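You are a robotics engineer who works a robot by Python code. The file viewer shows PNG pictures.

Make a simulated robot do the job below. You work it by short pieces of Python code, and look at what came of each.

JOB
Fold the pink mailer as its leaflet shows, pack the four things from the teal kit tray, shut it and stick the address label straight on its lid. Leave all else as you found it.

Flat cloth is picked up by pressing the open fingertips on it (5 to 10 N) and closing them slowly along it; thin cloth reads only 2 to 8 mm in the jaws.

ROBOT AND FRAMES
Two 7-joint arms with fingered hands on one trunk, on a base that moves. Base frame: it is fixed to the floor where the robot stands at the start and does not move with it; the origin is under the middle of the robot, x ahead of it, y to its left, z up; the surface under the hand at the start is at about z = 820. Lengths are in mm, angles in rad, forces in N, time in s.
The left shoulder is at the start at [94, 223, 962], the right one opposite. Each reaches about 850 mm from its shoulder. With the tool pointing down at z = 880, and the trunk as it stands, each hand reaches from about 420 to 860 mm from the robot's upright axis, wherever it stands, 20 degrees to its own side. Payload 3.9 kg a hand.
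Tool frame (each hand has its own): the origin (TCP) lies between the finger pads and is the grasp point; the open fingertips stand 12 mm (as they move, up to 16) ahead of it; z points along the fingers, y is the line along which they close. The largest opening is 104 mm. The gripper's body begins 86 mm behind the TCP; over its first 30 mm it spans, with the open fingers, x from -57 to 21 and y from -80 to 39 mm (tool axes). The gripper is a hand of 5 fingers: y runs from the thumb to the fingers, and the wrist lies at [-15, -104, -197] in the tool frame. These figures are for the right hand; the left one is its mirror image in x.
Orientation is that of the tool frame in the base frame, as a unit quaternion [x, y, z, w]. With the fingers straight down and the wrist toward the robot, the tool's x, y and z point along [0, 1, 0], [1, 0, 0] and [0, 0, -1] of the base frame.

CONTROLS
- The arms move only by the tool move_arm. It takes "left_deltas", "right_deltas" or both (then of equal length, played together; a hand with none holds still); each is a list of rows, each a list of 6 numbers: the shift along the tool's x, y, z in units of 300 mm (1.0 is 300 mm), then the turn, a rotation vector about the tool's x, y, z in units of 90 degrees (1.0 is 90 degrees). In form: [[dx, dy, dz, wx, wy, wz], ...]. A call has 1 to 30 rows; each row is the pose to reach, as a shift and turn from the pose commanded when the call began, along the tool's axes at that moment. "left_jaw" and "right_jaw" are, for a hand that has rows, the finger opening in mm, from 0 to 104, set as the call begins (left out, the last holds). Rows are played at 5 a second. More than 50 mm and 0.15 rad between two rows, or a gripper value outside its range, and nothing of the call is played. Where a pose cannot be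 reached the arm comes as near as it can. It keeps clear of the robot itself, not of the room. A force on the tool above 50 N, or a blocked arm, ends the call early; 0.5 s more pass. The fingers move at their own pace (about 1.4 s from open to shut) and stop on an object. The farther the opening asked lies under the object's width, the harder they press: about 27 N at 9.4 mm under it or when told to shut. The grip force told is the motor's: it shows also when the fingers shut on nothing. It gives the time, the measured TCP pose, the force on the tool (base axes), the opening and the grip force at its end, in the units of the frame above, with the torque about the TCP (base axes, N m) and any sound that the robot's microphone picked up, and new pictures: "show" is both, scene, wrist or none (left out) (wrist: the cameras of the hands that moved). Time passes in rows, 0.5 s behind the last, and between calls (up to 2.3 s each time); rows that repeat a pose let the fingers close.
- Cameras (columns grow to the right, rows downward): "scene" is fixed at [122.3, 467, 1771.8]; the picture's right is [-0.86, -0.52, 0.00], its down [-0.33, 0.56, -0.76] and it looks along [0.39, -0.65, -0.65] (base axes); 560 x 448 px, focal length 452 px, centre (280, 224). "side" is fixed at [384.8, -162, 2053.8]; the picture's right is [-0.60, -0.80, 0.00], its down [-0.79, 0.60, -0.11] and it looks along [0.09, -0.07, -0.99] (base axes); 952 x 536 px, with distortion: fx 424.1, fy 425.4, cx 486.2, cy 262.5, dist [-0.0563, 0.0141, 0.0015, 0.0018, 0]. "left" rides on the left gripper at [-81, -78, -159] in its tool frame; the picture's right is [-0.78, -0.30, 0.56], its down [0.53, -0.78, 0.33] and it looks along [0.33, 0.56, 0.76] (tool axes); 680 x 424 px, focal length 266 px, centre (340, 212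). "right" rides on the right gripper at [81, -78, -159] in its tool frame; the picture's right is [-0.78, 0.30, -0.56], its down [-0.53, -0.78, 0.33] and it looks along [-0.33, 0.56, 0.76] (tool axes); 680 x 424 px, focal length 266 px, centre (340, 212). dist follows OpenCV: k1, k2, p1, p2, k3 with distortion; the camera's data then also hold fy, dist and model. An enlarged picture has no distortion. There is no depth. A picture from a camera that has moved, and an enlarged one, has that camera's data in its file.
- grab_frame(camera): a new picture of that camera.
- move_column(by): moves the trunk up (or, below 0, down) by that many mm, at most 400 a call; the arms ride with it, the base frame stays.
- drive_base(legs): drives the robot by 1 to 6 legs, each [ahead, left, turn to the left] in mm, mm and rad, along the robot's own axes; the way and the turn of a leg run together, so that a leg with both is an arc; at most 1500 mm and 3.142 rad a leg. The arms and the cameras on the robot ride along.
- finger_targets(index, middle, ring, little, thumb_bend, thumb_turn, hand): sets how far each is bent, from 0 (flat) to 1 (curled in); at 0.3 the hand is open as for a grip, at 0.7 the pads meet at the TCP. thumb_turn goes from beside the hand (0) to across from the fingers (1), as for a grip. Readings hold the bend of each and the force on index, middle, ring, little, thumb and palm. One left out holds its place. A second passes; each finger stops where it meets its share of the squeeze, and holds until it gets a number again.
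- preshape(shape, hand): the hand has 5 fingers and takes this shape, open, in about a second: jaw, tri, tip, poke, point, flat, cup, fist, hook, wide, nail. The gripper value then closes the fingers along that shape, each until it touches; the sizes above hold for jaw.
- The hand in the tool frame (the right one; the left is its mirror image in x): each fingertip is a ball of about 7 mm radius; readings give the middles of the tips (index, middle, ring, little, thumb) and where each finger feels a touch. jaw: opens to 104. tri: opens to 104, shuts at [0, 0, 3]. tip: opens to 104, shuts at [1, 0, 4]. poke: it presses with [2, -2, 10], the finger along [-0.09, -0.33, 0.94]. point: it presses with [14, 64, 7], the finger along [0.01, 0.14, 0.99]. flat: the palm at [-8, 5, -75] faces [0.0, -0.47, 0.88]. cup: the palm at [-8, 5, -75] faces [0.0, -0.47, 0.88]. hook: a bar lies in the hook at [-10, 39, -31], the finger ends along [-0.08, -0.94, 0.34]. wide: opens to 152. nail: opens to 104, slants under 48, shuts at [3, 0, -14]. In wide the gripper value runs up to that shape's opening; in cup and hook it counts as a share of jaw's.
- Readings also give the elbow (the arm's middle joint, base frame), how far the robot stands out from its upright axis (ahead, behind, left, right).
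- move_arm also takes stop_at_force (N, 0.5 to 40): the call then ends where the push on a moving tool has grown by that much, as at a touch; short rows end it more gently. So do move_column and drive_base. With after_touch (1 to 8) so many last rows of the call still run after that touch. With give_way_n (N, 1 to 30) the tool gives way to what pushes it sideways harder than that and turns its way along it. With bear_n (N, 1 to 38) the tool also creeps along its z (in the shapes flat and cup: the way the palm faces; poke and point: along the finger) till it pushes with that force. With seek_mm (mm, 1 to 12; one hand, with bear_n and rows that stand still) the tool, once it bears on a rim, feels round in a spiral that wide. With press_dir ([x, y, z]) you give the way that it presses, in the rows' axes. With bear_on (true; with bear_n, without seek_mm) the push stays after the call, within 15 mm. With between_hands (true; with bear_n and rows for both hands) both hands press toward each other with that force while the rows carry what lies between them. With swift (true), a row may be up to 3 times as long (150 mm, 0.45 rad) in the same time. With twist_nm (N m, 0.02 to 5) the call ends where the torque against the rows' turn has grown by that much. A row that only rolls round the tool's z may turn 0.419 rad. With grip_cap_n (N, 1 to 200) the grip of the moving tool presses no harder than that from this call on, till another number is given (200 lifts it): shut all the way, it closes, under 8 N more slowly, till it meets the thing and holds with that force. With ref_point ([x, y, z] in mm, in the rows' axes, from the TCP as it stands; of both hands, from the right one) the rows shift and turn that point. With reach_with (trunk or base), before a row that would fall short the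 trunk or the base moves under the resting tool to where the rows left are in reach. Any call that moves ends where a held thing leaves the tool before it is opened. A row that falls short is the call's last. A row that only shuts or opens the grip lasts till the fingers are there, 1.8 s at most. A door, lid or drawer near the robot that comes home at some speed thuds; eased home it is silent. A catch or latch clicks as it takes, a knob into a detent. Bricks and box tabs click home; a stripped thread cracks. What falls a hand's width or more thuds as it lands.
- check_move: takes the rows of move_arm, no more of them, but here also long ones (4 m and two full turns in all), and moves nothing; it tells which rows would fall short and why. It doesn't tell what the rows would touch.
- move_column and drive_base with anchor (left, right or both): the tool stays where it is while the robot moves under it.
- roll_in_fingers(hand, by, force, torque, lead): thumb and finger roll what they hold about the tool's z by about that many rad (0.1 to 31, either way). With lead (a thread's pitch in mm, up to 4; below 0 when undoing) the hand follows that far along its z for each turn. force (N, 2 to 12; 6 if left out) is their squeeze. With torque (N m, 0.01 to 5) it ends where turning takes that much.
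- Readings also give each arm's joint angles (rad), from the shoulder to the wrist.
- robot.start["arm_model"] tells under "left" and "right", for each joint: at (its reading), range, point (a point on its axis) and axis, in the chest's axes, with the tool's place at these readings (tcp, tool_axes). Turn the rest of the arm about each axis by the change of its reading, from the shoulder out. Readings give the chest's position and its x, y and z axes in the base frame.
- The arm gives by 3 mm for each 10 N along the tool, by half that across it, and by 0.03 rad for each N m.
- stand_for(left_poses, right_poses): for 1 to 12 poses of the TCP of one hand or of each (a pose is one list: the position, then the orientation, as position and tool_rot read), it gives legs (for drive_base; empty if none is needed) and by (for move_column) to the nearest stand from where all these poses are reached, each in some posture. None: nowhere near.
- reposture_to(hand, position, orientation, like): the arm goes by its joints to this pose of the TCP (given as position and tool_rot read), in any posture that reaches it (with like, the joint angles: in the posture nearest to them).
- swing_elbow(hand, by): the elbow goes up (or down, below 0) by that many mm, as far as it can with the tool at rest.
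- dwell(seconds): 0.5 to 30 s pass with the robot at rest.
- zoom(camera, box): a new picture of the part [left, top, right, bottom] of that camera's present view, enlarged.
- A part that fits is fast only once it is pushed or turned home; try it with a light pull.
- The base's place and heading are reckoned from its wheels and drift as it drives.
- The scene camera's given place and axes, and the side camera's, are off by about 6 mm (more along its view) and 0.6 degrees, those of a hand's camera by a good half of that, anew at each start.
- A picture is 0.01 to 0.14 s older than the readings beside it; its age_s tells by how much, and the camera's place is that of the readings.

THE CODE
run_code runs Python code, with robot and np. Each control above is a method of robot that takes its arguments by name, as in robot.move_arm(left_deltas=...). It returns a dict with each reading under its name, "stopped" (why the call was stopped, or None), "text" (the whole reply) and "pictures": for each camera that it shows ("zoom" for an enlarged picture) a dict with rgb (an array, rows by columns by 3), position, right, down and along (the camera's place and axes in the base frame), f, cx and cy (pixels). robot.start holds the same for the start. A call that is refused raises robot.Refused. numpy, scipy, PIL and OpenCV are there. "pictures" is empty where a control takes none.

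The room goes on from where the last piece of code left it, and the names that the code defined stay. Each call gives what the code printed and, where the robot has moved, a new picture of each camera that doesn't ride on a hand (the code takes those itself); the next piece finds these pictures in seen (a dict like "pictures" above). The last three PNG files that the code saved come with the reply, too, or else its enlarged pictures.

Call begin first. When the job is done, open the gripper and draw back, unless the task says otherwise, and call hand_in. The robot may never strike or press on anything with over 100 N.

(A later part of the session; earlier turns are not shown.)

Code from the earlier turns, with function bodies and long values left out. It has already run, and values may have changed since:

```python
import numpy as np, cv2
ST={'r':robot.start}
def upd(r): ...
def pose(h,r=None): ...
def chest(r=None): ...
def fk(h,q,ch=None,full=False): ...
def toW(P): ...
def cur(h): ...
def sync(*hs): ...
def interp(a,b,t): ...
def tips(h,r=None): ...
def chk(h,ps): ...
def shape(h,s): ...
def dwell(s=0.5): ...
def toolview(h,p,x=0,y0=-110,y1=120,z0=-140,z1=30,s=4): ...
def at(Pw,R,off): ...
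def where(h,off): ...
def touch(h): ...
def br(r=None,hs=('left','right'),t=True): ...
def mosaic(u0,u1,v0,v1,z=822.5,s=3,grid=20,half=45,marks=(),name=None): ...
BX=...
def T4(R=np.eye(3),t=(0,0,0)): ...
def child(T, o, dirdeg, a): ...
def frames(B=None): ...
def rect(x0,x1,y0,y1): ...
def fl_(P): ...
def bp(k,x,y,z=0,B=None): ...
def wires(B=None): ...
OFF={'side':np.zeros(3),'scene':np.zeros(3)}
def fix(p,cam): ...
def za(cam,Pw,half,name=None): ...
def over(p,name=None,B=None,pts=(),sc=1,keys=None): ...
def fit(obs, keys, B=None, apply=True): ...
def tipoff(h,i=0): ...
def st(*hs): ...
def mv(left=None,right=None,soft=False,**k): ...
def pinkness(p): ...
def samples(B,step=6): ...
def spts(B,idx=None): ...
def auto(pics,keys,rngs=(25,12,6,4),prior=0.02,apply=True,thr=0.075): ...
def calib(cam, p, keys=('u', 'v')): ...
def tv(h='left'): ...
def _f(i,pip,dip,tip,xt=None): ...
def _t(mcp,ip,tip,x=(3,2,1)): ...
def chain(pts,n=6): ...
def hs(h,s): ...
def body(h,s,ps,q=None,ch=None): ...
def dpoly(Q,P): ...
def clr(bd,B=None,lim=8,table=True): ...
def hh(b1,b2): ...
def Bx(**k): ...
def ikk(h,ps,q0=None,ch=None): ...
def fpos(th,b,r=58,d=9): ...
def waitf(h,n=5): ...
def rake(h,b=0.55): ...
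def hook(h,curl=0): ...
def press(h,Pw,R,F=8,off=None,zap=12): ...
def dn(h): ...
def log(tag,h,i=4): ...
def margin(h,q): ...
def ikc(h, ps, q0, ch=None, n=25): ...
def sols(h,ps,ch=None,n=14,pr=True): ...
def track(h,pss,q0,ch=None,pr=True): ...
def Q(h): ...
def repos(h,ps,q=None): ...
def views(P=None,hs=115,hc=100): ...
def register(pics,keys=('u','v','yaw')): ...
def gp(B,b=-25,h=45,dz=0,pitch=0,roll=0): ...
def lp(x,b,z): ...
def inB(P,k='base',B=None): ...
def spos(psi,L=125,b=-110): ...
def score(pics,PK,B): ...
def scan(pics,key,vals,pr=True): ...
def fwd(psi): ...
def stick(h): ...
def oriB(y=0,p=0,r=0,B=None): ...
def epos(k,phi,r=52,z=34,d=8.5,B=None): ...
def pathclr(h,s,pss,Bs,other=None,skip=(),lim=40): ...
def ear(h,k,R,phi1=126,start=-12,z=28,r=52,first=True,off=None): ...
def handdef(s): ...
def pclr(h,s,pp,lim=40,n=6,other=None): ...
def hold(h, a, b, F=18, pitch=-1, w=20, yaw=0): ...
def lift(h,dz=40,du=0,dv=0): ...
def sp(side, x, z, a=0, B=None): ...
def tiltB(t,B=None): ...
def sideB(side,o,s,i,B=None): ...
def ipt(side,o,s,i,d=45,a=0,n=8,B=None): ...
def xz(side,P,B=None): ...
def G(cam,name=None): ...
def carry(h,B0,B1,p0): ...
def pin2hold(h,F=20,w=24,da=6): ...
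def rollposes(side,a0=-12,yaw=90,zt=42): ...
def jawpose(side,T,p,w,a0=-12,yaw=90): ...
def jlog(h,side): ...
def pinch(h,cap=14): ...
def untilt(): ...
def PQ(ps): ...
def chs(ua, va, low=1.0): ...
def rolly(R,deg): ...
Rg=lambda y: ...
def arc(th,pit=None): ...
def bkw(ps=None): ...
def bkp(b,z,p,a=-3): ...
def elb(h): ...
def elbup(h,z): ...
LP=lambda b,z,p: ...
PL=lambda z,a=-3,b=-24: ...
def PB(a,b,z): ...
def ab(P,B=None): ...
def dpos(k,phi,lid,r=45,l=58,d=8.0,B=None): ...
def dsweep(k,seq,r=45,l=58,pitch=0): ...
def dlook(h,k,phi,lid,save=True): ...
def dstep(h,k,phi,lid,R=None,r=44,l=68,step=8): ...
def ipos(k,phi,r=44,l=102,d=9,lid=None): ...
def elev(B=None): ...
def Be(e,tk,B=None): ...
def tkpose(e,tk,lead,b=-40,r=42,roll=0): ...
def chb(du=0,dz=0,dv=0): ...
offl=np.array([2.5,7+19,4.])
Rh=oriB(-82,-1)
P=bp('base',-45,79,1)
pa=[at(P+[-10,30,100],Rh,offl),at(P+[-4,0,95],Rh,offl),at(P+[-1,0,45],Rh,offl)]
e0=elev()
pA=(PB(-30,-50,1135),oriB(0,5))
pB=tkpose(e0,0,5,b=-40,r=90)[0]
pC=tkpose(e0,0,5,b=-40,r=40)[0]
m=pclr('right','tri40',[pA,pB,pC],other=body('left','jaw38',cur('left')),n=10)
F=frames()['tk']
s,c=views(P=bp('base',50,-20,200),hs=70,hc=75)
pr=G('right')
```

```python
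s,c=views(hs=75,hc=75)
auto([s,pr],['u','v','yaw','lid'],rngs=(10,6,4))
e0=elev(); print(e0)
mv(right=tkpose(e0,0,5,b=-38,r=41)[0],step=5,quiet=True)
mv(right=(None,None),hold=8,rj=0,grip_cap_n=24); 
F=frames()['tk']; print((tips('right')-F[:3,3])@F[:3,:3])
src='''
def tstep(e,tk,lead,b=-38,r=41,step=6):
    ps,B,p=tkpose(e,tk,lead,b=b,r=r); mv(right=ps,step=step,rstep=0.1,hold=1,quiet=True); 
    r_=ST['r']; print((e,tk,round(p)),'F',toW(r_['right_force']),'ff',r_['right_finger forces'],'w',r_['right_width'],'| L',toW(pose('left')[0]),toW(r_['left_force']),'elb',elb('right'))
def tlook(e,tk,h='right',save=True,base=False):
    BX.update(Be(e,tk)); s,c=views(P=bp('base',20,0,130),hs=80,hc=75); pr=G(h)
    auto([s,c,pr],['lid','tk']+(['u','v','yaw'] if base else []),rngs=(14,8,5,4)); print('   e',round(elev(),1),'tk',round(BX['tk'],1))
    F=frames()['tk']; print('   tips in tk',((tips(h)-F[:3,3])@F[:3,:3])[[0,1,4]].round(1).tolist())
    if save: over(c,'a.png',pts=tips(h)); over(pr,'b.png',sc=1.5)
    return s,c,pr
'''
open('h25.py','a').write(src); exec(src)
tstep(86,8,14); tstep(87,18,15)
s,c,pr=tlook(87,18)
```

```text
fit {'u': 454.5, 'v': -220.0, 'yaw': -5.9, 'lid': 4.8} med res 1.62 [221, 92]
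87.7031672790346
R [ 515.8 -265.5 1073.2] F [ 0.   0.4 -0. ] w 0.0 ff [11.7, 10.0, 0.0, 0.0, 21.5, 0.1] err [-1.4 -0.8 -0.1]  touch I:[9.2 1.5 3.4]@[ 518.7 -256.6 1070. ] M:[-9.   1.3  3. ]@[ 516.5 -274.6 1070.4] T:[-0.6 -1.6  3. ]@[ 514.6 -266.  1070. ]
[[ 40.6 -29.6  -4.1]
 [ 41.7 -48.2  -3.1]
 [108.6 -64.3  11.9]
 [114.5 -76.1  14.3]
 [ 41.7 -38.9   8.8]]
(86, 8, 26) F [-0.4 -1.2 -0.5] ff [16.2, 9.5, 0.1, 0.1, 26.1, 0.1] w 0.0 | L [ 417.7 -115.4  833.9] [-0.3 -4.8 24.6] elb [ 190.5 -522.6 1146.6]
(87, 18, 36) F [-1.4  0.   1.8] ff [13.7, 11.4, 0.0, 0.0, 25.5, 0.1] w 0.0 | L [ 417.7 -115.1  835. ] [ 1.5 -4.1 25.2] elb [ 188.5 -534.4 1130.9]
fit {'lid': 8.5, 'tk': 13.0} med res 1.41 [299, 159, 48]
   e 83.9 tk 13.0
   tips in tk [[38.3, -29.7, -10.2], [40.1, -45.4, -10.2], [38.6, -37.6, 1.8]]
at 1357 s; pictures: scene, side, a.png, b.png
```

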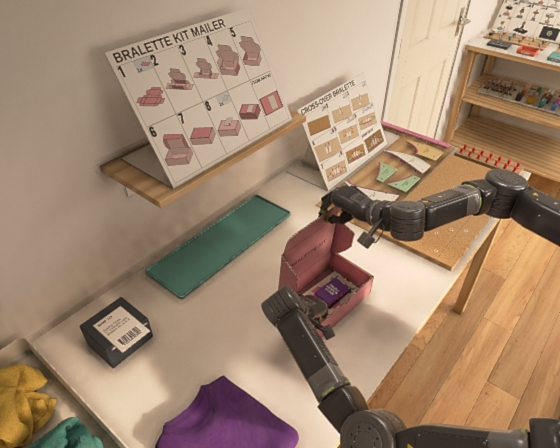

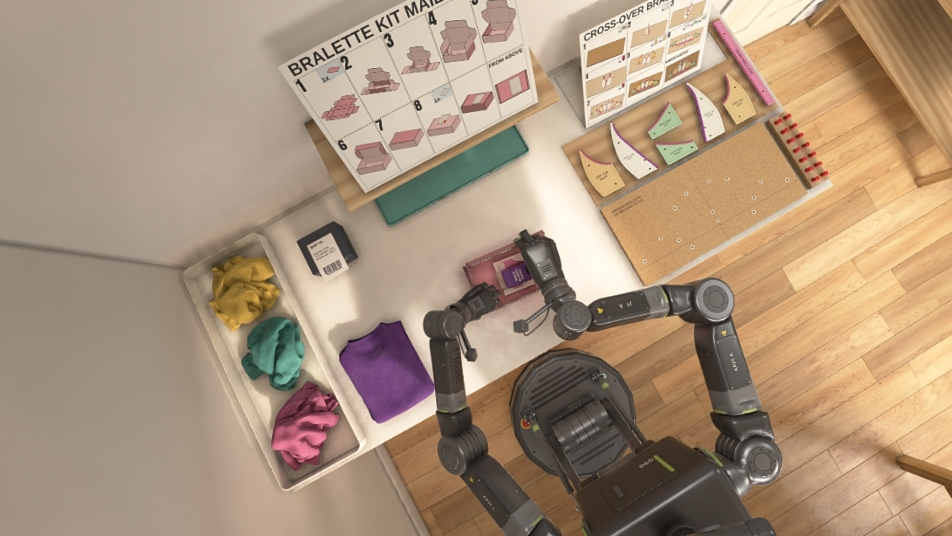

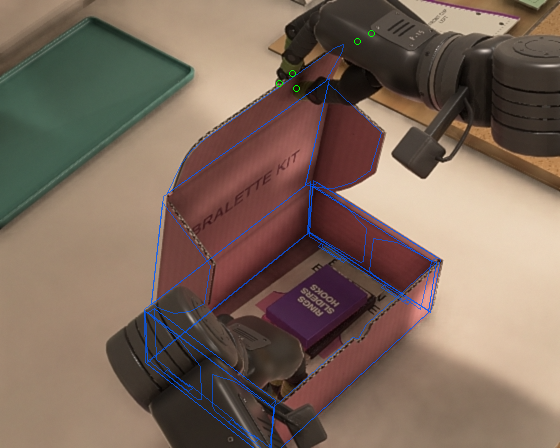

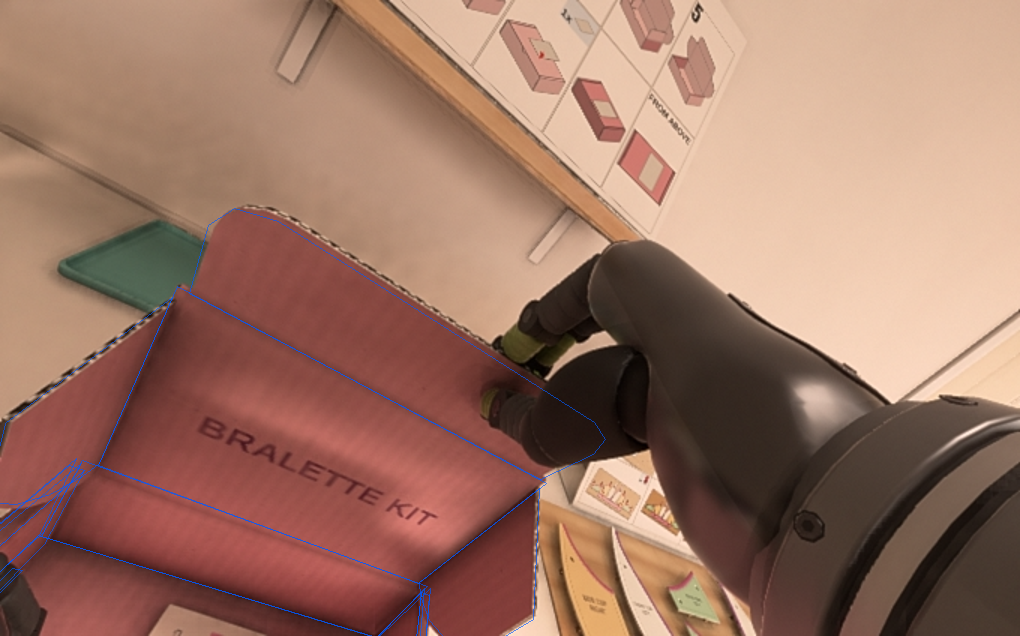

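```python
tstep(89,30,15); tstep(91,43,10)
s,c,pr=tlook(90,40,save=False)
tstep(93,58,3)
s,c,pr=tlook(92,55)
```

```text
(89, 30, 46) F [-1.6  2.   4.1] ff [17.3, 10.6, 0.0, 0.0, 28.0, 0.1] w 0.0 | L [ 417.4 -115.1  834.9] [ 2.  -3.9 25.4] elb [ 180.9 -541.1 1117. ]
(91, 43, 52) F [-2.1  0.3  6.1] ff [17.1, 11.1, 0.1, 0.0, 27.1, 0.0] w 0.0 | L [ 417.7 -115.   834.8] [ 2.2 -4.4 25.2] elb [ 183.3 -541.  1105.2]
fit {'lid': 6.7, 'tk': 29.9} med res 1.15 [267, 207, 52]
   e 85.8 tk 29.9
   tips in tk [[37.9, -28.2, -9.1], [39.8, -45.8, -9.9], [37.5, -37.3, 1.6]]
(93, 58, 58) F [-2.5  0.6  8.8] ff [16.2, 11.8, 0.1, 0.1, 24.1, 0.0] w 0.0 | L [ 417.6 -114.8  834.7] [ 3.  -5.4 23.7] elb [ 183.4 -539.4 1095.6]
fit {'lid': 4.8, 'tk': 39.7} med res 1.11 [265, 190, 56]
   e 87.6 tk 39.7
   tips in tk [[36.9, -28.6, -10.6], [38.7, -46.1, -9.7], [36.7, -37.5, 1.9]]
at 1360 s; pictures: scene, side, a.png, b.png
```

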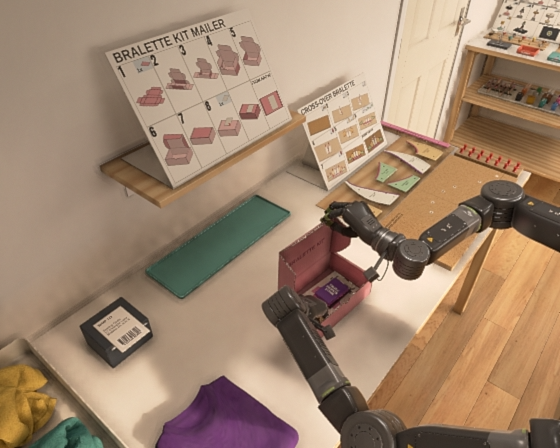

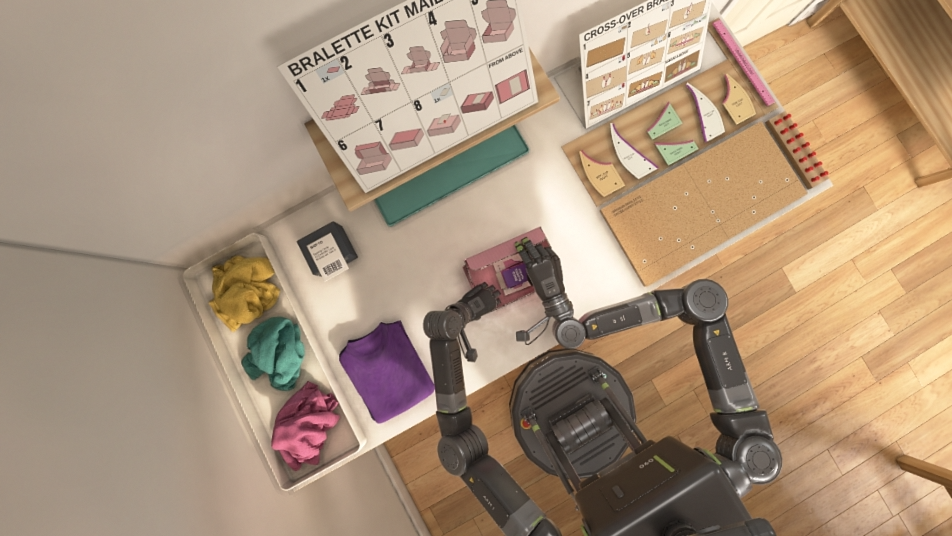

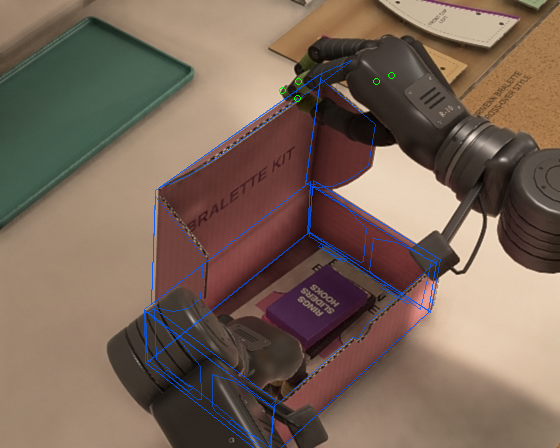

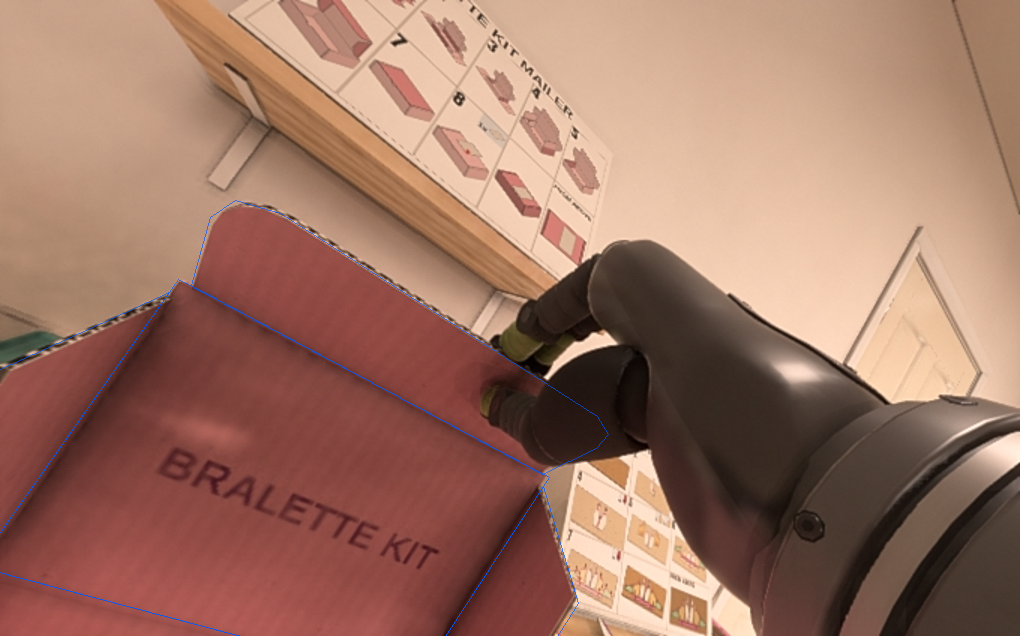

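```python
tstep(93,62,2,r=37); tstep(95,76,-5,r=37)
s,c,pr=tlook(92,66,save=False)
tstep(96,90,-12,r=37)
s,c,pr=tlook(94,82)
```

```text
(93, 62, 61) F [-1.4  0.2  9.1] ff [15.7, 12.1, 0.0, 0.0, 21.8, 0.0] w 0.0 | L [ 417.7 -114.8  834.7] [ 3.2 -4.6 24.9] elb [ 179.1 -537.1 1090.9]
(95, 76, 66) F [-1.   1.3  7.1] ff [15.7, 11.2, 0.0, 0.0, 20.2, 0.0] w 0.0 | L [ 418.1 -113.3  835.2] [ 2.4 -4.4 25.4] elb [ 177.9 -540.6 1079.5]
fit {'lid': -0.4, 'tk': 68.8} med res 0.95 [264, 187, 52]
   e 92.9 tk 68.8
   tips in tk [[34.1, -30.0, -7.6], [37.3, -47.6, -7.3], [38.2, -39.0, 5.0]]
(96, 90, 72) F [-1.2  0.6  7.5] ff [16.0, 10.7, 0.0, 0.0, 20.2, 0.2] w 0.0 | L [ 416.5 -114.5  834.9] [ 1.  -4.6 23.9] elb [ 179.8 -530.6 1069.2]
fit {'lid': -2.0, 'tk': 84.9} med res 0.91 [269, 185, 48]
   e 94.5 tk 84.9
   tips in tk [[35.3, -28.6, -7.7], [36.3, -46.2, -8.6], [38.0, -37.3, 4.3]]
at 1362 s; pictures: scene, side, a.png, b.png
```

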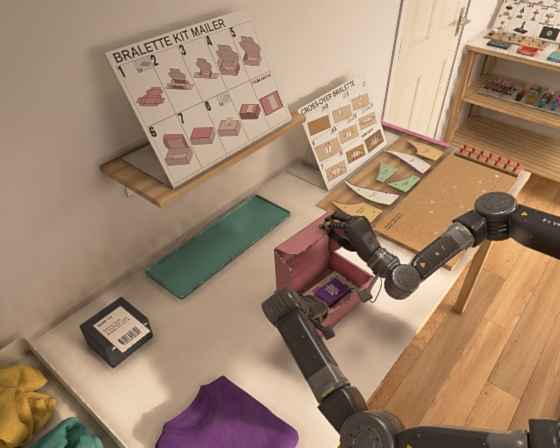

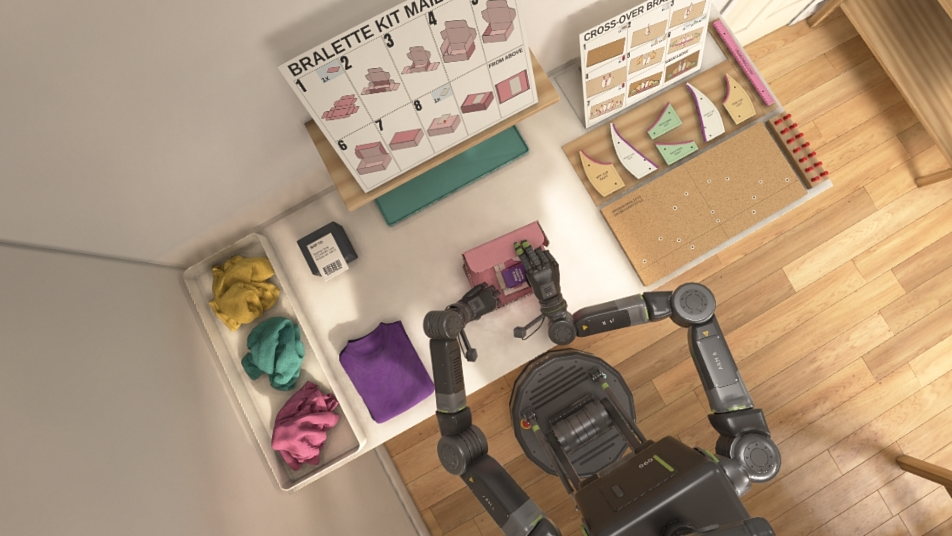

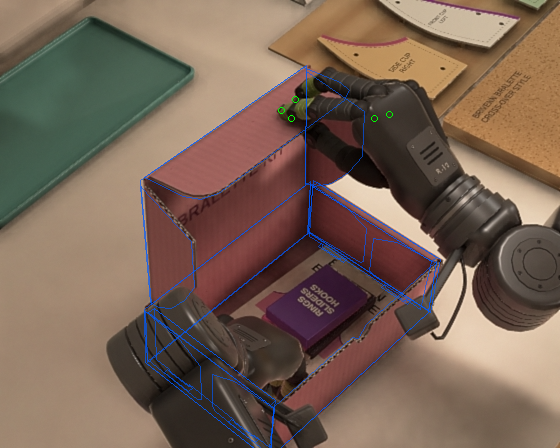

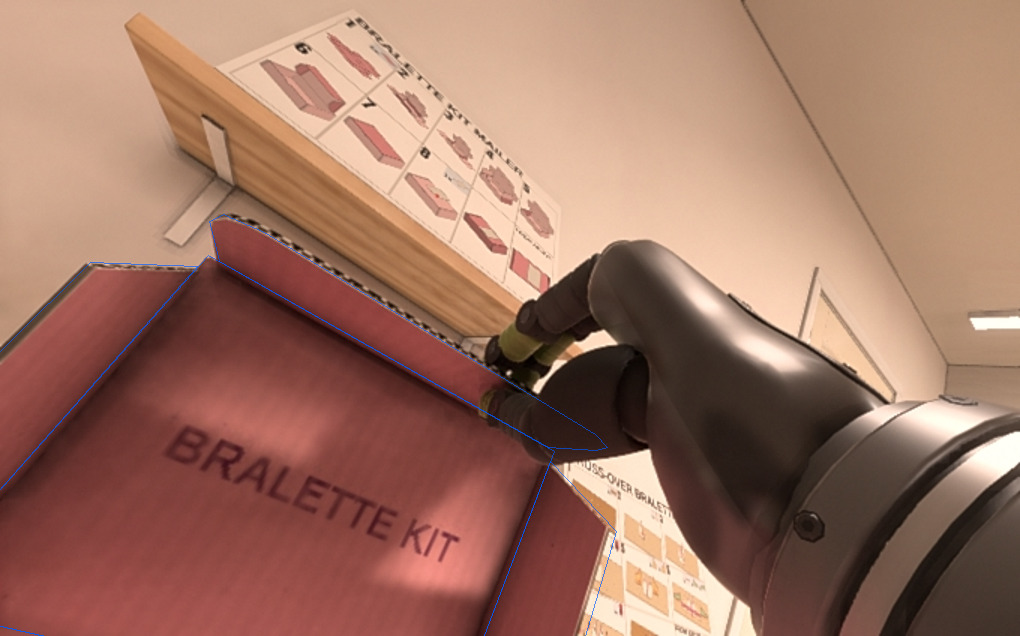

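```python
tstep(97,100,-17,r=37); tstep(97,107,-21,r=37)
s,c,pr=tlook(95,102,save=True)
over(c,'c.png',pts=tips('right'))
dwell(1)
tstep(96,92,-13,r=37); tstep(93,78,-5,r=37); 
s,c,pr=tlook(92,76,save=False)
tstep(91,70,0,r=37)
mv(right=(None,None),hold=5,rj=36,soft=True); mv(right=(None,None),hold=1,grip_cap_n=200,quiet=True); dwell(1)
s,c,pr=tlook(90,68)
```

```text
(97, 100, 76) F [-0.3  2.1  8.5] ff [17.8, 11.2, 0.0, 0.0, 21.4, 0.1] w 0.0 | L [ 416.4 -114.2  835. ] [ 1.4 -5.3 24.7] elb [ 178.2 -525.7 1059.3]
(97, 107, 79) F [0.1 2.9 9. ] ff [18.4, 11.8, 0.1, 0.0, 21.3, 0.0] w 0.0 | L [ 416.4 -114.1  835. ] [ 2.7 -3.5 24. ] elb [ 179.6 -524.  1050. ]
fit {'lid': -4.0, 'tk': 101.7} med res 1.00 [268, 169, 45]
   e 96.4 tk 101.7
   tips in tk [[34.8, -29.3, -7.4], [36.1, -51.8, -8.3], [39.1, -38.1, 4.2]]
(96, 92, 73) F [0.4 2.1 3.3] ff [17.6, 9.0, 0.1, 0.1, 22.6, 0.1] w 0.0 | L [ 416.7 -114.6  835.1] [ 1.6 -4.6 24.6] elb [ 178.4 -526.5 1060.7]
(93, 78, 70) F [0.2 3.8 2.4] ff [16.3, 8.3, 0.0, 0.1, 22.6, 0.1] w 0.0 | L [ 416.7 -114.3  835.1] [ 1.2 -4.6 25.4] elb [ 176.9 -536.8 1074.1]
fit {'lid': 0.0, 'tk': 82.3} med res 0.89 [264, 190, 43]
   e 92.4 tk 82.3
   tips in tk [[35.1, -28.6, -6.9], [35.5, -48.0, -8.1], [37.7, -38.4, 4.5]]
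(91, 70, 69) F [1.  3.7 1.5] ff [15.6, 7.9, 0.0, 0.0, 22.5, 0.1] w 0.0 | L [ 416.4 -114.7  834.5] [ 0.2 -4.8 24.5] elb [ 182.  -538.5 1074.7]
R [ 489.2 -264.2 1041.7] F [0.1 0.6 0.2] w 35.9 ff [0.0, 0.1, 0.0, 0.1, 0.1, 0.1] err [-0.9 -2.3 -2.1] 
fit {'lid': 0.6, 'tk': 70.8} med res 0.86 [257, 180, 46]
   e 91.9 tk 70.8
   tips in tk [[38.8, -32.8, -21.8], [38.4, -49.3, -22.0], [39.1, -40.0, 29.0]]
at 1371 s; pictures: scene, side, c.png, a.png, b.png
```

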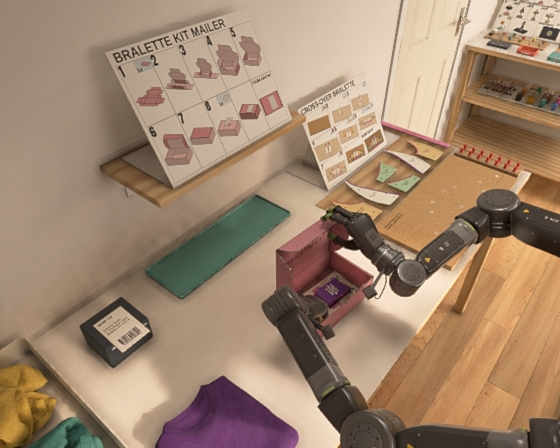

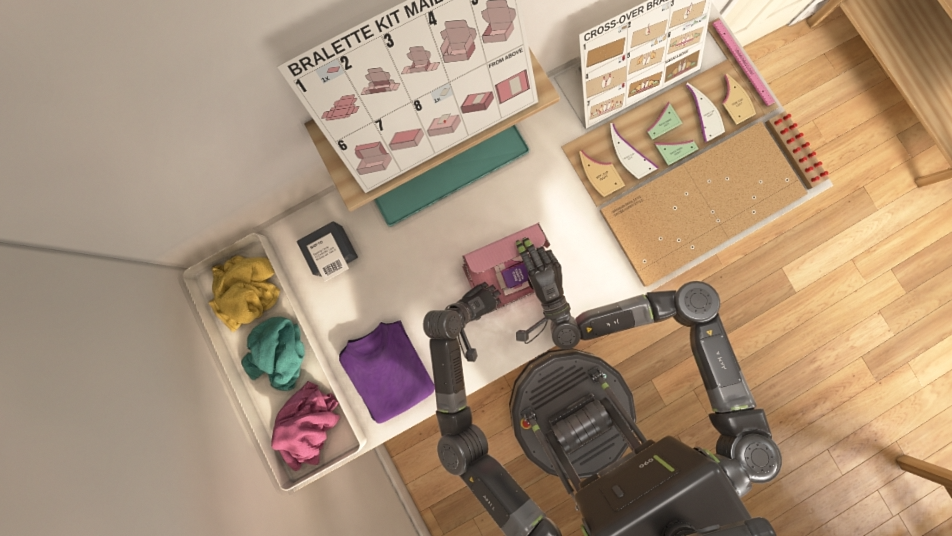

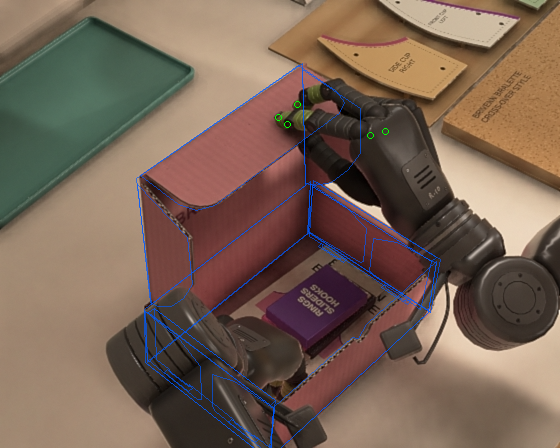

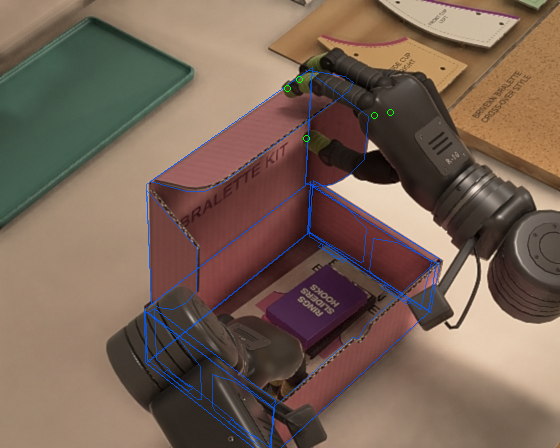

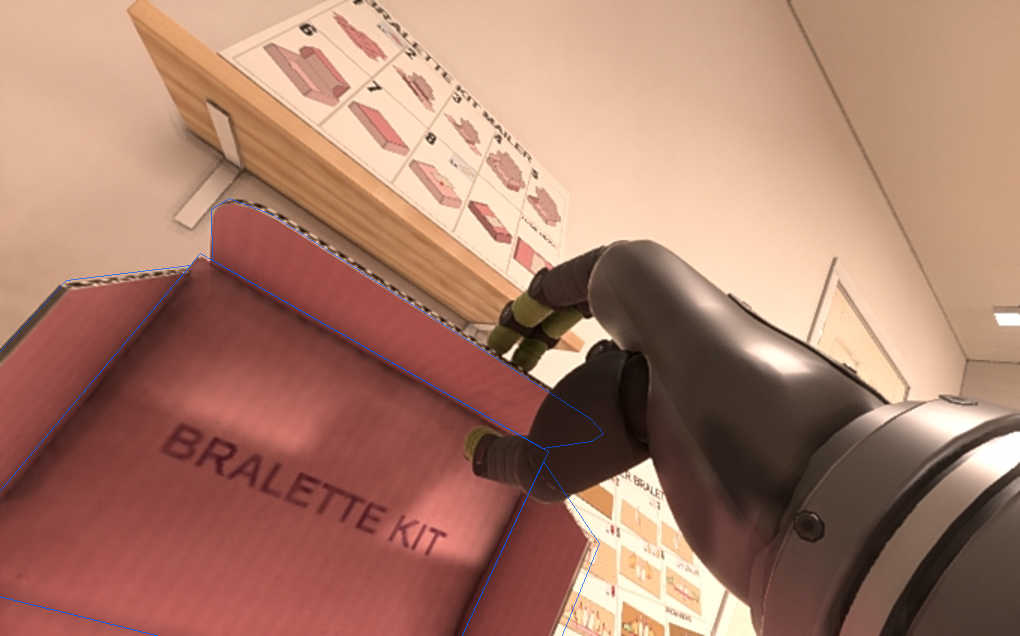

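```python
p0=cur('right'); mv(right=(p0[0]-p0[1][:,2]*55,None),step=12,quiet=True)
mv(right=(PB(-50,-60,1110),oriB(0,20)),step=25,rstep=0.14); st('right'); print(elb('right'))
lift('left',22); mv(left=(None,None),hold=2,lj=44,quiet=True); lift('left',75,du=-5)
mv(left=(PB(-50,210,950),oriB(-70,0)),step=20); st('left')
s,c=views(P=bp('base',20,0,100),hs=80,hc=80); pl=G('left')
auto([s,c,pl],['u','v','yaw','lid','tk'],rngs=(8,5,4)); over(pl,'a.png',sc=1.5); over(c,'b.png')
src='''
def vpose(e,tk,p,st_=37,b=50,D=58.5,B=None):
    B=Be(e,tk,B); R=oriB(0,p,0,B)
    return at(bp('tk',st_,b,-8.5,B),R,(0,-D/2-0.5,3)),B
def vinfo(ps,B,D=58.5):
    Fc=toW(ps[0]+ps[1]@np.array([0,D/2-0.5,3.5])); F=frames(B)['lid']; q=(Fc-F[:3,3])@F[:3,:3]
    tip=ab(bp('tk',62,0,0,B),B)
    return 's_l %.0f gap %.1f tip a %.1f z %.1f'%(139.5-q[0],-q[2]-8,tip[0],tip[2])
'''
open('h25.py','a').write(src); exec(src)
vseq=[(92,71,-12),(88,80,-14),(80,86,-16),(70,86,-16),(60,83,-10),(50,80,-2),(38,80,10),(33,94,18),(29,104,22),(25,106,25),(20,104,29)]
c0,Rc0=chest(); print(toW(c0))
for e,tk,p in vseq:
    ps,B=vpose(e,tk,p); print((e,tk,p),toW(ps[0]),vinfo(ps,B),clr(body('right','tri44',ps),B,lim=10)[:4])
for du in (0,40,70,100):
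    o=track('right',[vpose(*x)[0] for x in vseq],[2.1,.3,-1.6,1.3,1.1,-1.5,1.3],chb(du),pr=False)
    print(du,None if o is None else [(round(margin('right',q).min(),2),round(q[3],2)) for q in o])
```

```text
R [ 397.6 -274.3 1108.1] F [-0.8 -0.1 -1. ] w 35.9 ff [0.0, 0.0, 0.0, 0.0, 0.1, 0.0] err [-0.9  0.2 -1.9] 
[ 183.6 -544.8 1145.8]
L [428.4  -4.4 951.9] F [-0.1 -0.1  0.7] w 43.5 ff [0.1, 0.0, 0.1, 0.0, 0.0, 0.0] err [2.  1.5 1.9] 
fit {'u': 454.1, 'v': -216.9, 'yaw': -5.9, 'lid': 0.3, 'tk': 69.2} med res 0.85 [367, 228, 241]
[-166.3 -218.3 1147.9]
(92, 71, -12) [ 536.6 -175.1 1047.3] s_l -9 gap 17.3 tip a 21.6 z 230.1 [(-0.2, 'tk', 'T')]
(88, 80, -14) [ 522.9 -173.7 1038.6] s_l 2 gap 13.1 tip a 8.4 z 216.5 [(-0.5, 'tk', 'T')]
(80, 86, -16) [ 501.2 -171.5 1026.6] s_l 15 gap 8.0 tip a -11.2 z 199.3 [(-0.8, 'tk', 'T'), (7.6, 'lid', 'M'), (8.5, 'lid', 'I')]
(70, 86, -16) [ 477.6 -169.  1013.7] s_l 24 gap 2.7 tip a -32.7 z 182.4 [(-0.9, 'tk', 'T'), (2.0, 'lid', 'M'), (3.2, 'lid', 'I')]
(60, 83, -10) [ 456.6 -166.9 1001.9] s_l 25 gap 0.8 tip a -52.2 z 165.0 [(-0.9, 'tk', 'T'), (0.0, 'lid', 'M'), (1.3, 'lid', 'I')]
(50, 80, -2) [ 437.9 -164.9  987.6] s_l 25 gap 0.2 tip a -68.7 z 144.3 [(-0.9, 'tk', 'T'), (-0.6, 'lid', 'M'), (0.7, 'lid', 'I')]
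(38, 80, 10) [ 419.8 -163.   965.5] s_l 25 gap 0.2 tip a -81.4 z 112.8 [(-0.9, 'tk', 'T'), (-0.6, 'lid', 'M'), (0.7, 'lid', 'I')]
(33, 94, 18) [ 419.1 -163.   949.7] s_l 31 gap -0.4 tip a -72.4 z 90.2 [(-1.1, 'lid', 'M'), (-1.1, 'tk', 'T'), (0.2, 'lid', 'I')]
(29, 104, 22) [ 420.8 -163.1  938. ] s_l 38 gap -0.8 tip a -63.4 z 76.2 [(-1.5, 'lid', 'M'), (-1.2, 'tk', 'T'), (-0.3, 'lid', 'I'), (6.6, 'lid', 'R')]
(25, 106, 25) [ 419.2 -163.   929. ] s_l 40 gap -1.4 tip a -61.5 z 66.2 [(-2.2, 'lid', 'M'), (-1.3, 'tk', 'T'), (-0.9, 'lid', 'I'), (6.0, 'lid', 'R')]
(20, 104, 29) [ 415.3 -162.6  918.8] s_l 39 gap -2.1 tip a -62.9 z 54.5 [(-2.9, 'lid', 'M'), (-1.6, 'lid', 'I'), (-1.2, 'tk', 'T'), (4.6, 'f', 'T')]
0 None
40 [(np.float64(0.16), np.float64(0.36)), (np.float64(0.22), np.float64(0.49)), (np.float64(0.3), np.float64(0.68)), (np.float64(0.38), np.float64(0.9)), (np.float64(0.47), np.float64(1.17)), (np.float64(0.52), np.float64(1.41)), (np.float64(0.51), np.float64(1.64)), (np.float64(0.44), np.float64(1.71)), (np.float64(0.4), np.float64(1.72)), (np.float64(0.36), np.float64(1.73)), (np.float64(0.31), np.float64(1.75))]
70 [(np.float64(0.33), np.float64(0.76)), (np.float64(0.36), np.float64(0.82)), (np.float64(0.4), np.float64(0.94)), (np.float64(0.45), np.float64(1.1)), (np.float64(0.51), np.float64(1.33)), (np.float64(0.54), np.float64(1.54)), (np.float64(0.48), np.float64(1.74)), (np.float64(0.41), np.float64(1.81)), (np.float64(0.37), np.float64(1.82)), (np.float64(0.33), np.float64(1.83)), (np.float64(0.28), np.float64(1.84))]
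100 [(np.float64(0.42), np.float64(0.98)), (np.float64(0.44), np.float64(1.03)), (np.float64(0.47), np.float64(1.13)), (np.float64(0.5), np.float64(1.26)), (np.float64(0.54), np.float64(1.46)), (np.float64(0.54), np.float64(1.65)), (np.float64(0.47), np.float64(1.84)), (np.float64(0.39), np.float64(1.9)), (np.float64(0.35), np.float64(1.91)), (np.float64(0.31), np.float64(1.92)), (np.float64(0.26), np.float64(1.92))]
at 1384 s; pictures: scene, side, a.png, b.png
```

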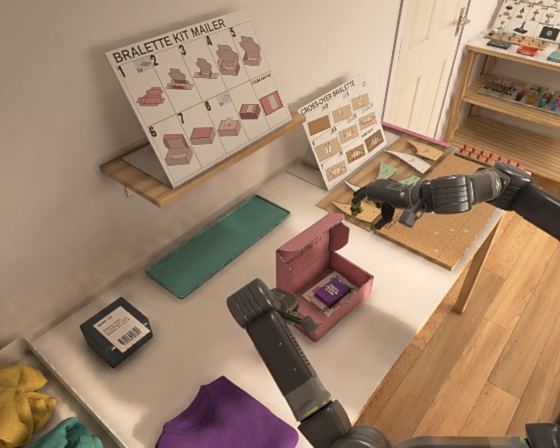

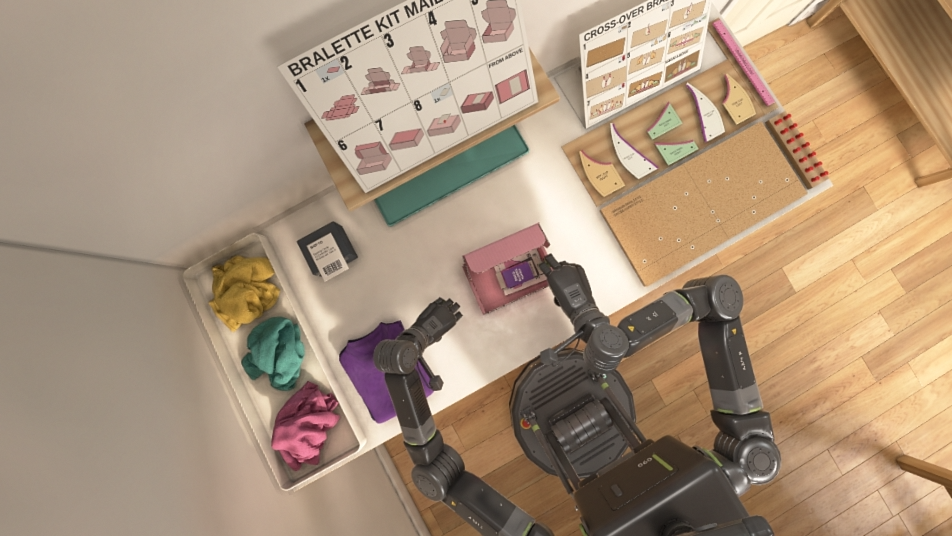

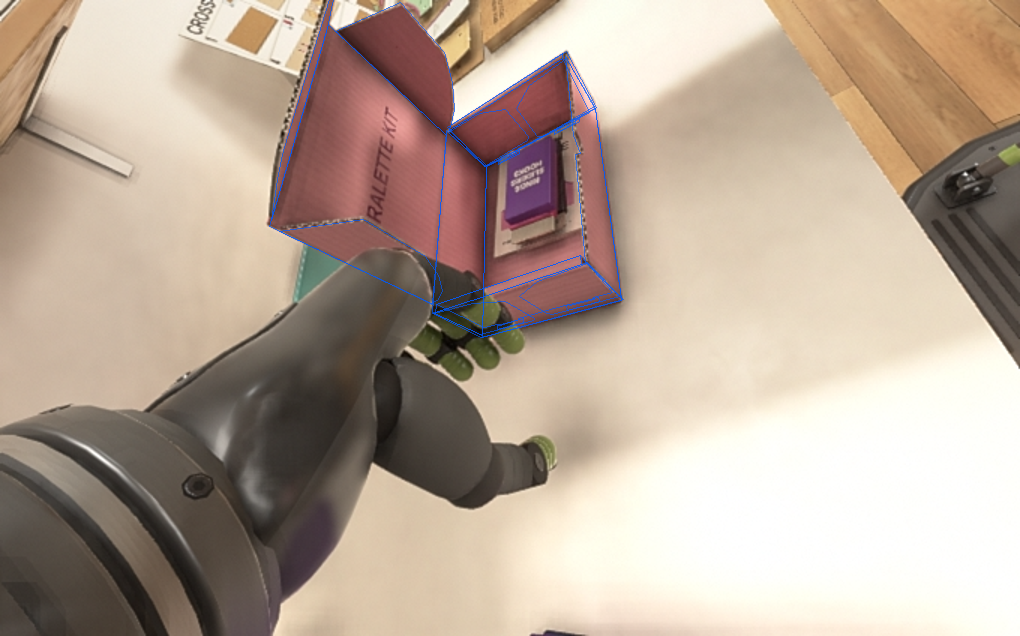

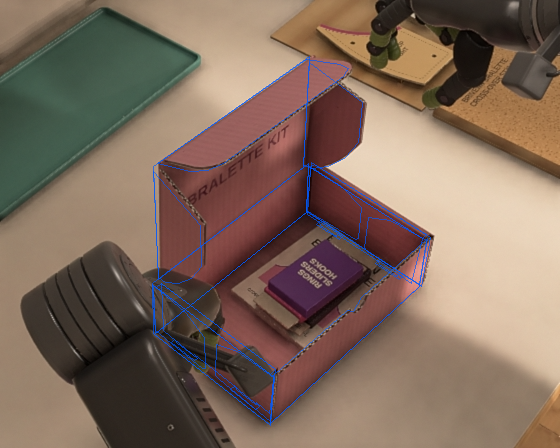

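```python
offb=np.array([-6,58,3.])
for yw,rl,bb,zz in ((-10,-60,60,58),(-15,-65,60,58),(-20,-60,60,58),(-10,-50,60,58)):
    pb=at(bp('base',82.5,bb,zz),oriB(yw,0,rl),offb); bL=body('left','rake104',pb)
    print(yw,rl,'wrist',toW(pb[0]+pb[1]@np.array([15,-104,-197.])),'min z',(bL[0][:,2]-bL[1]).min().round(0))
    for e,tk,p in (vseq[3],vseq[6],vseq[9]):
        ps,B=vpose(e,tk,p); print('    e',e,clr(bL,B,lim=12)[:6],hh(bL,body('right','tri44',ps)))
    q=ikc('left',pb,[1.2,.7,-.9,1.2,2.2,-1.2,0],chb(75)); print('    ',None if q is None else (q.round(2).tolist(),toW(fk('left',q,chb(75),True)[2][3])))
```

```text
-10 -60 wrist [437.   55.4 961.3] min z 836.0
    e 70 [(-10.5, 'dl', 'T'), (-8.7, 'lid', 'T'), (0.5, 'b', 'I'), (2.3, 'b', 'M'), (2.8, 'lo', 'M'), (3.5, 'bl', 'M')] (58.1, 'T', 'I')
    e 38 [(0.5, 'b', 'I'), (2.3, 'b', 'M'), (2.8, 'lo', 'M'), (3.5, 'bl', 'M'), (3.6, 'lid', 'I'), (4.8, 'b', 'R')] (64.6, 'T', 'I')
    e 25 [(0.5, 'b', 'I'), (2.3, 'b', 'M'), (2.8, 'lo', 'M'), (3.5, 'bl', 'M'), (3.6, 'lid', 'I'), (4.8, 'b', 'R')] (59.7, 'T', 'I')
     ([0.84, 0.55, -0.77, 1.29, 1.78, -0.84, 0.19], array([154.9, 166.8, 952.1]))
-15 -65 wrist [458.9  69.8 945. ] min z 833.0
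    e 70 [(-3.9, 'dl', 'T'), (-3.9, 'lid', 'T'), (0.5, 'b', 'I'), (2.6, 'b', 'M'), (4.6, 'lid', 'I'), (5.8, 'b', 'R')] (65.3, 'T', 'I')
    e 38 [(0.5, 'b', 'I'), (2.6, 'b', 'M'), (4.6, 'lid', 'I'), (5.8, 'b', 'R'), (7.0, 'bl', 'M'), (7.8, 'lo', 'M')] (75.3, 'T', 'I')
    e 25 [(0.5, 'b', 'I'), (2.6, 'b', 'M'), (4.6, 'lid', 'I'), (5.8, 'b', 'R'), (7.0, 'bl', 'M'), (7.8, 'lo', 'M')] (70.5, 'T', 'I')
     ([0.84, 0.46, -0.65, 1.11, 1.87, -1.02, 0.01], array([164.5, 142.7, 944.6]))
-20 -60 wrist [477.   70.3 961.3] min z 836.0
    e 70 [(-3.7, 'dl', 'T'), (-3.7, 'lid', 'T'), (0.5, 'b', 'I'), (3.5, 'b', 'M'), (4.6, 'lid', 'I'), (7.9, 'b', 'R')] (61.4, 'T', 'I')
    e 38 [(0.5, 'b', 'I'), (3.5, 'b', 'M'), (4.6, 'lid', 'I'), (7.9, 'b', 'R'), (11.7, 'bl', 'M'), (11.8, 'lo', 'M')] (73.9, 'T', 'I')
    e 25 [(0.5, 'b', 'I'), (3.5, 'b', 'M'), (4.6, 'lid', 'I'), (7.9, 'b', 'R'), (11.7, 'bl', 'M'), (11.8, 'lo', 'M')] (70.4, 'T', 'I')
     ([0.93, 0.45, -0.7, 1.03, 1.87, -1.1, -0.06], array([181.5, 138.8, 962. ]))
-10 -50 wrist [432.3  39.1 992. ] min z 842.0
    e 70 [(-11.6, 'dl', 'T'), (-8.7, 'lid', 'T'), (0.5, 'b', 'I'), (2.7, 'b', 'M'), (2.9, 'lid', 'I'), (5.5, 'b', 'R')] (48.6, 'T', 'I')
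    e 38 [(0.5, 'b', 'I'), (2.7, 'b', 'M'), (2.9, 'lid', 'I'), (5.5, 'b', 'R'), (5.9, 'lo', 'M'), (6.5, 'lid', 'M')] (52.3, 'T', 'I')
    e 25 [(0.5, 'b', 'I'), (2.7, 'b', 'M'), (2.9, 'lid', 'I'), (5.5, 'b', 'R'), (5.9, 'lo', 'M'), (6.5, 'lid', 'M')] (48.9, 'T', 'I')
     ([0.95, 0.61, -0.93, 1.37, 1.64, -0.79, 0.33], array([165.5, 182.8, 979.9]))
at 1384 s; pictures: none, as the robot has not moved
```

```python
mv(right=(PB(-90,-40,1120),oriB(0,10)),left=(PB(-70,240,970),oriB(-45,0)),step=25); 
r=upd(robot.drive_base(legs=[[75,0,0]])); sync(); br(); print(toW(chest()[0]))
rake('left',0.3)
mv(right=(None,None),hold=3,rj=44,quiet=True); print(ST['r']['right_fingertips'])
Rb=oriB(-18,0,-56)
pb0=at(bp('base',95,200,95),Rb,offb)
m=pclr('left','rake104',[pb0],other=body('right','tri44',cur('right'))); chk('left',[interp(cur('left'),pb0,.5),pb0]); assert m>10
mv(left=pb0,step=35,rstep=0.145); st('left'); print(elb('left'))
pl,pr=G('left'),G('right'); s,c=views(P=bp('base',20,0,100),hs=80,hc=80)
for ps_ in ([pl],[pr],[s],[c]): auto(ps_,['u','v','yaw'],rngs=(10,6,4),apply=False)
over(pl,'a.png',sc=1.5); over(pr,'b.png',sc=1.5); over(s,'c.png',pts=list(tips('left'))+list(tips('right')))
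```

```text
L [407.   28.6 967.9] F [-0.2 -0.  -0.5] w 43.3 ff [0.0, 0.0, 0.0, 0.1, 0.0, 0.0] err [-2.3 -0.5 -2.1] 
R [ 360.8 -246.7 1122.5] F [-0.9  1.  -0.1] w 35.9 ff [0.0, 0.0, 0.0, 0.0, 0.0, 0.1] err [0.3 0.7 2.5] 
L [477.8  31.2 969.2] F [-0.6 -0.5  0.2] w 43.3 ff [0.1, 0.0, 0.0, 0.0, 0.1, 0.0]  
R [ 432.9 -245.2 1122. ] F [-0.3  0.9  0.4] w 35.9 ff [0.0, 0.1, 0.0, 0.0, 0.0, 0.1]  
[ -93.3 -215.2 1144.4]
[[-5.9, 58.2, 2.6], [11.8, 59.6, 4.1], [28.4, 59.5, 0.4], [46.4, 53.3, -16.8], [-39.1, 57.5, -46.5]] [0.3, 0.3, 0.3, 0.33, 0.34, 0.17]
[[7.7, 29.1, 3.8], [-7.3, 29.0, 4.6], [-25.1, -6.9, -55.0], [-36.6, -8.7, -62.3], [0.0, -29.4, 2.7]]
left clear [(99,), (180.9, 'cam', 'cam')]
every row is in reach
left fingertips at the last pose, as now bent (base frame): [[560.0, -102.0, 917.0], [566.0, -96.0, 902.0], [573.0, -85.0, 890.0], [580.0, -60.0, 884.0], [571.0, -82.0, 973.0]]
L [518.3   0.3 912.3] F [-0.   0.2  0.2] w 45.7 ff [0.0, 0.0, 0.0, 0.0, 0.0, 0.1] err [-0.3 -0.8 -0.9] 
[191.8 158.6 995.8]
fit {'u': 450.6, 'v': -217.9, 'yaw': -6.4} med res 1.00 [250]
fit {'u': 454.4, 'v': -218.8, 'yaw': -5.7} med res 1.30 [267]
fit {'u': 454.8, 'v': -216.8, 'yaw': -5.9} med res 0.36 [339]
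fit {'u': 453.0, 'v': -220.0, 'yaw': -6.0} med res 0.57 [238]
at 1397 s; pictures: scene, side, a.png, b.png, c.png
```

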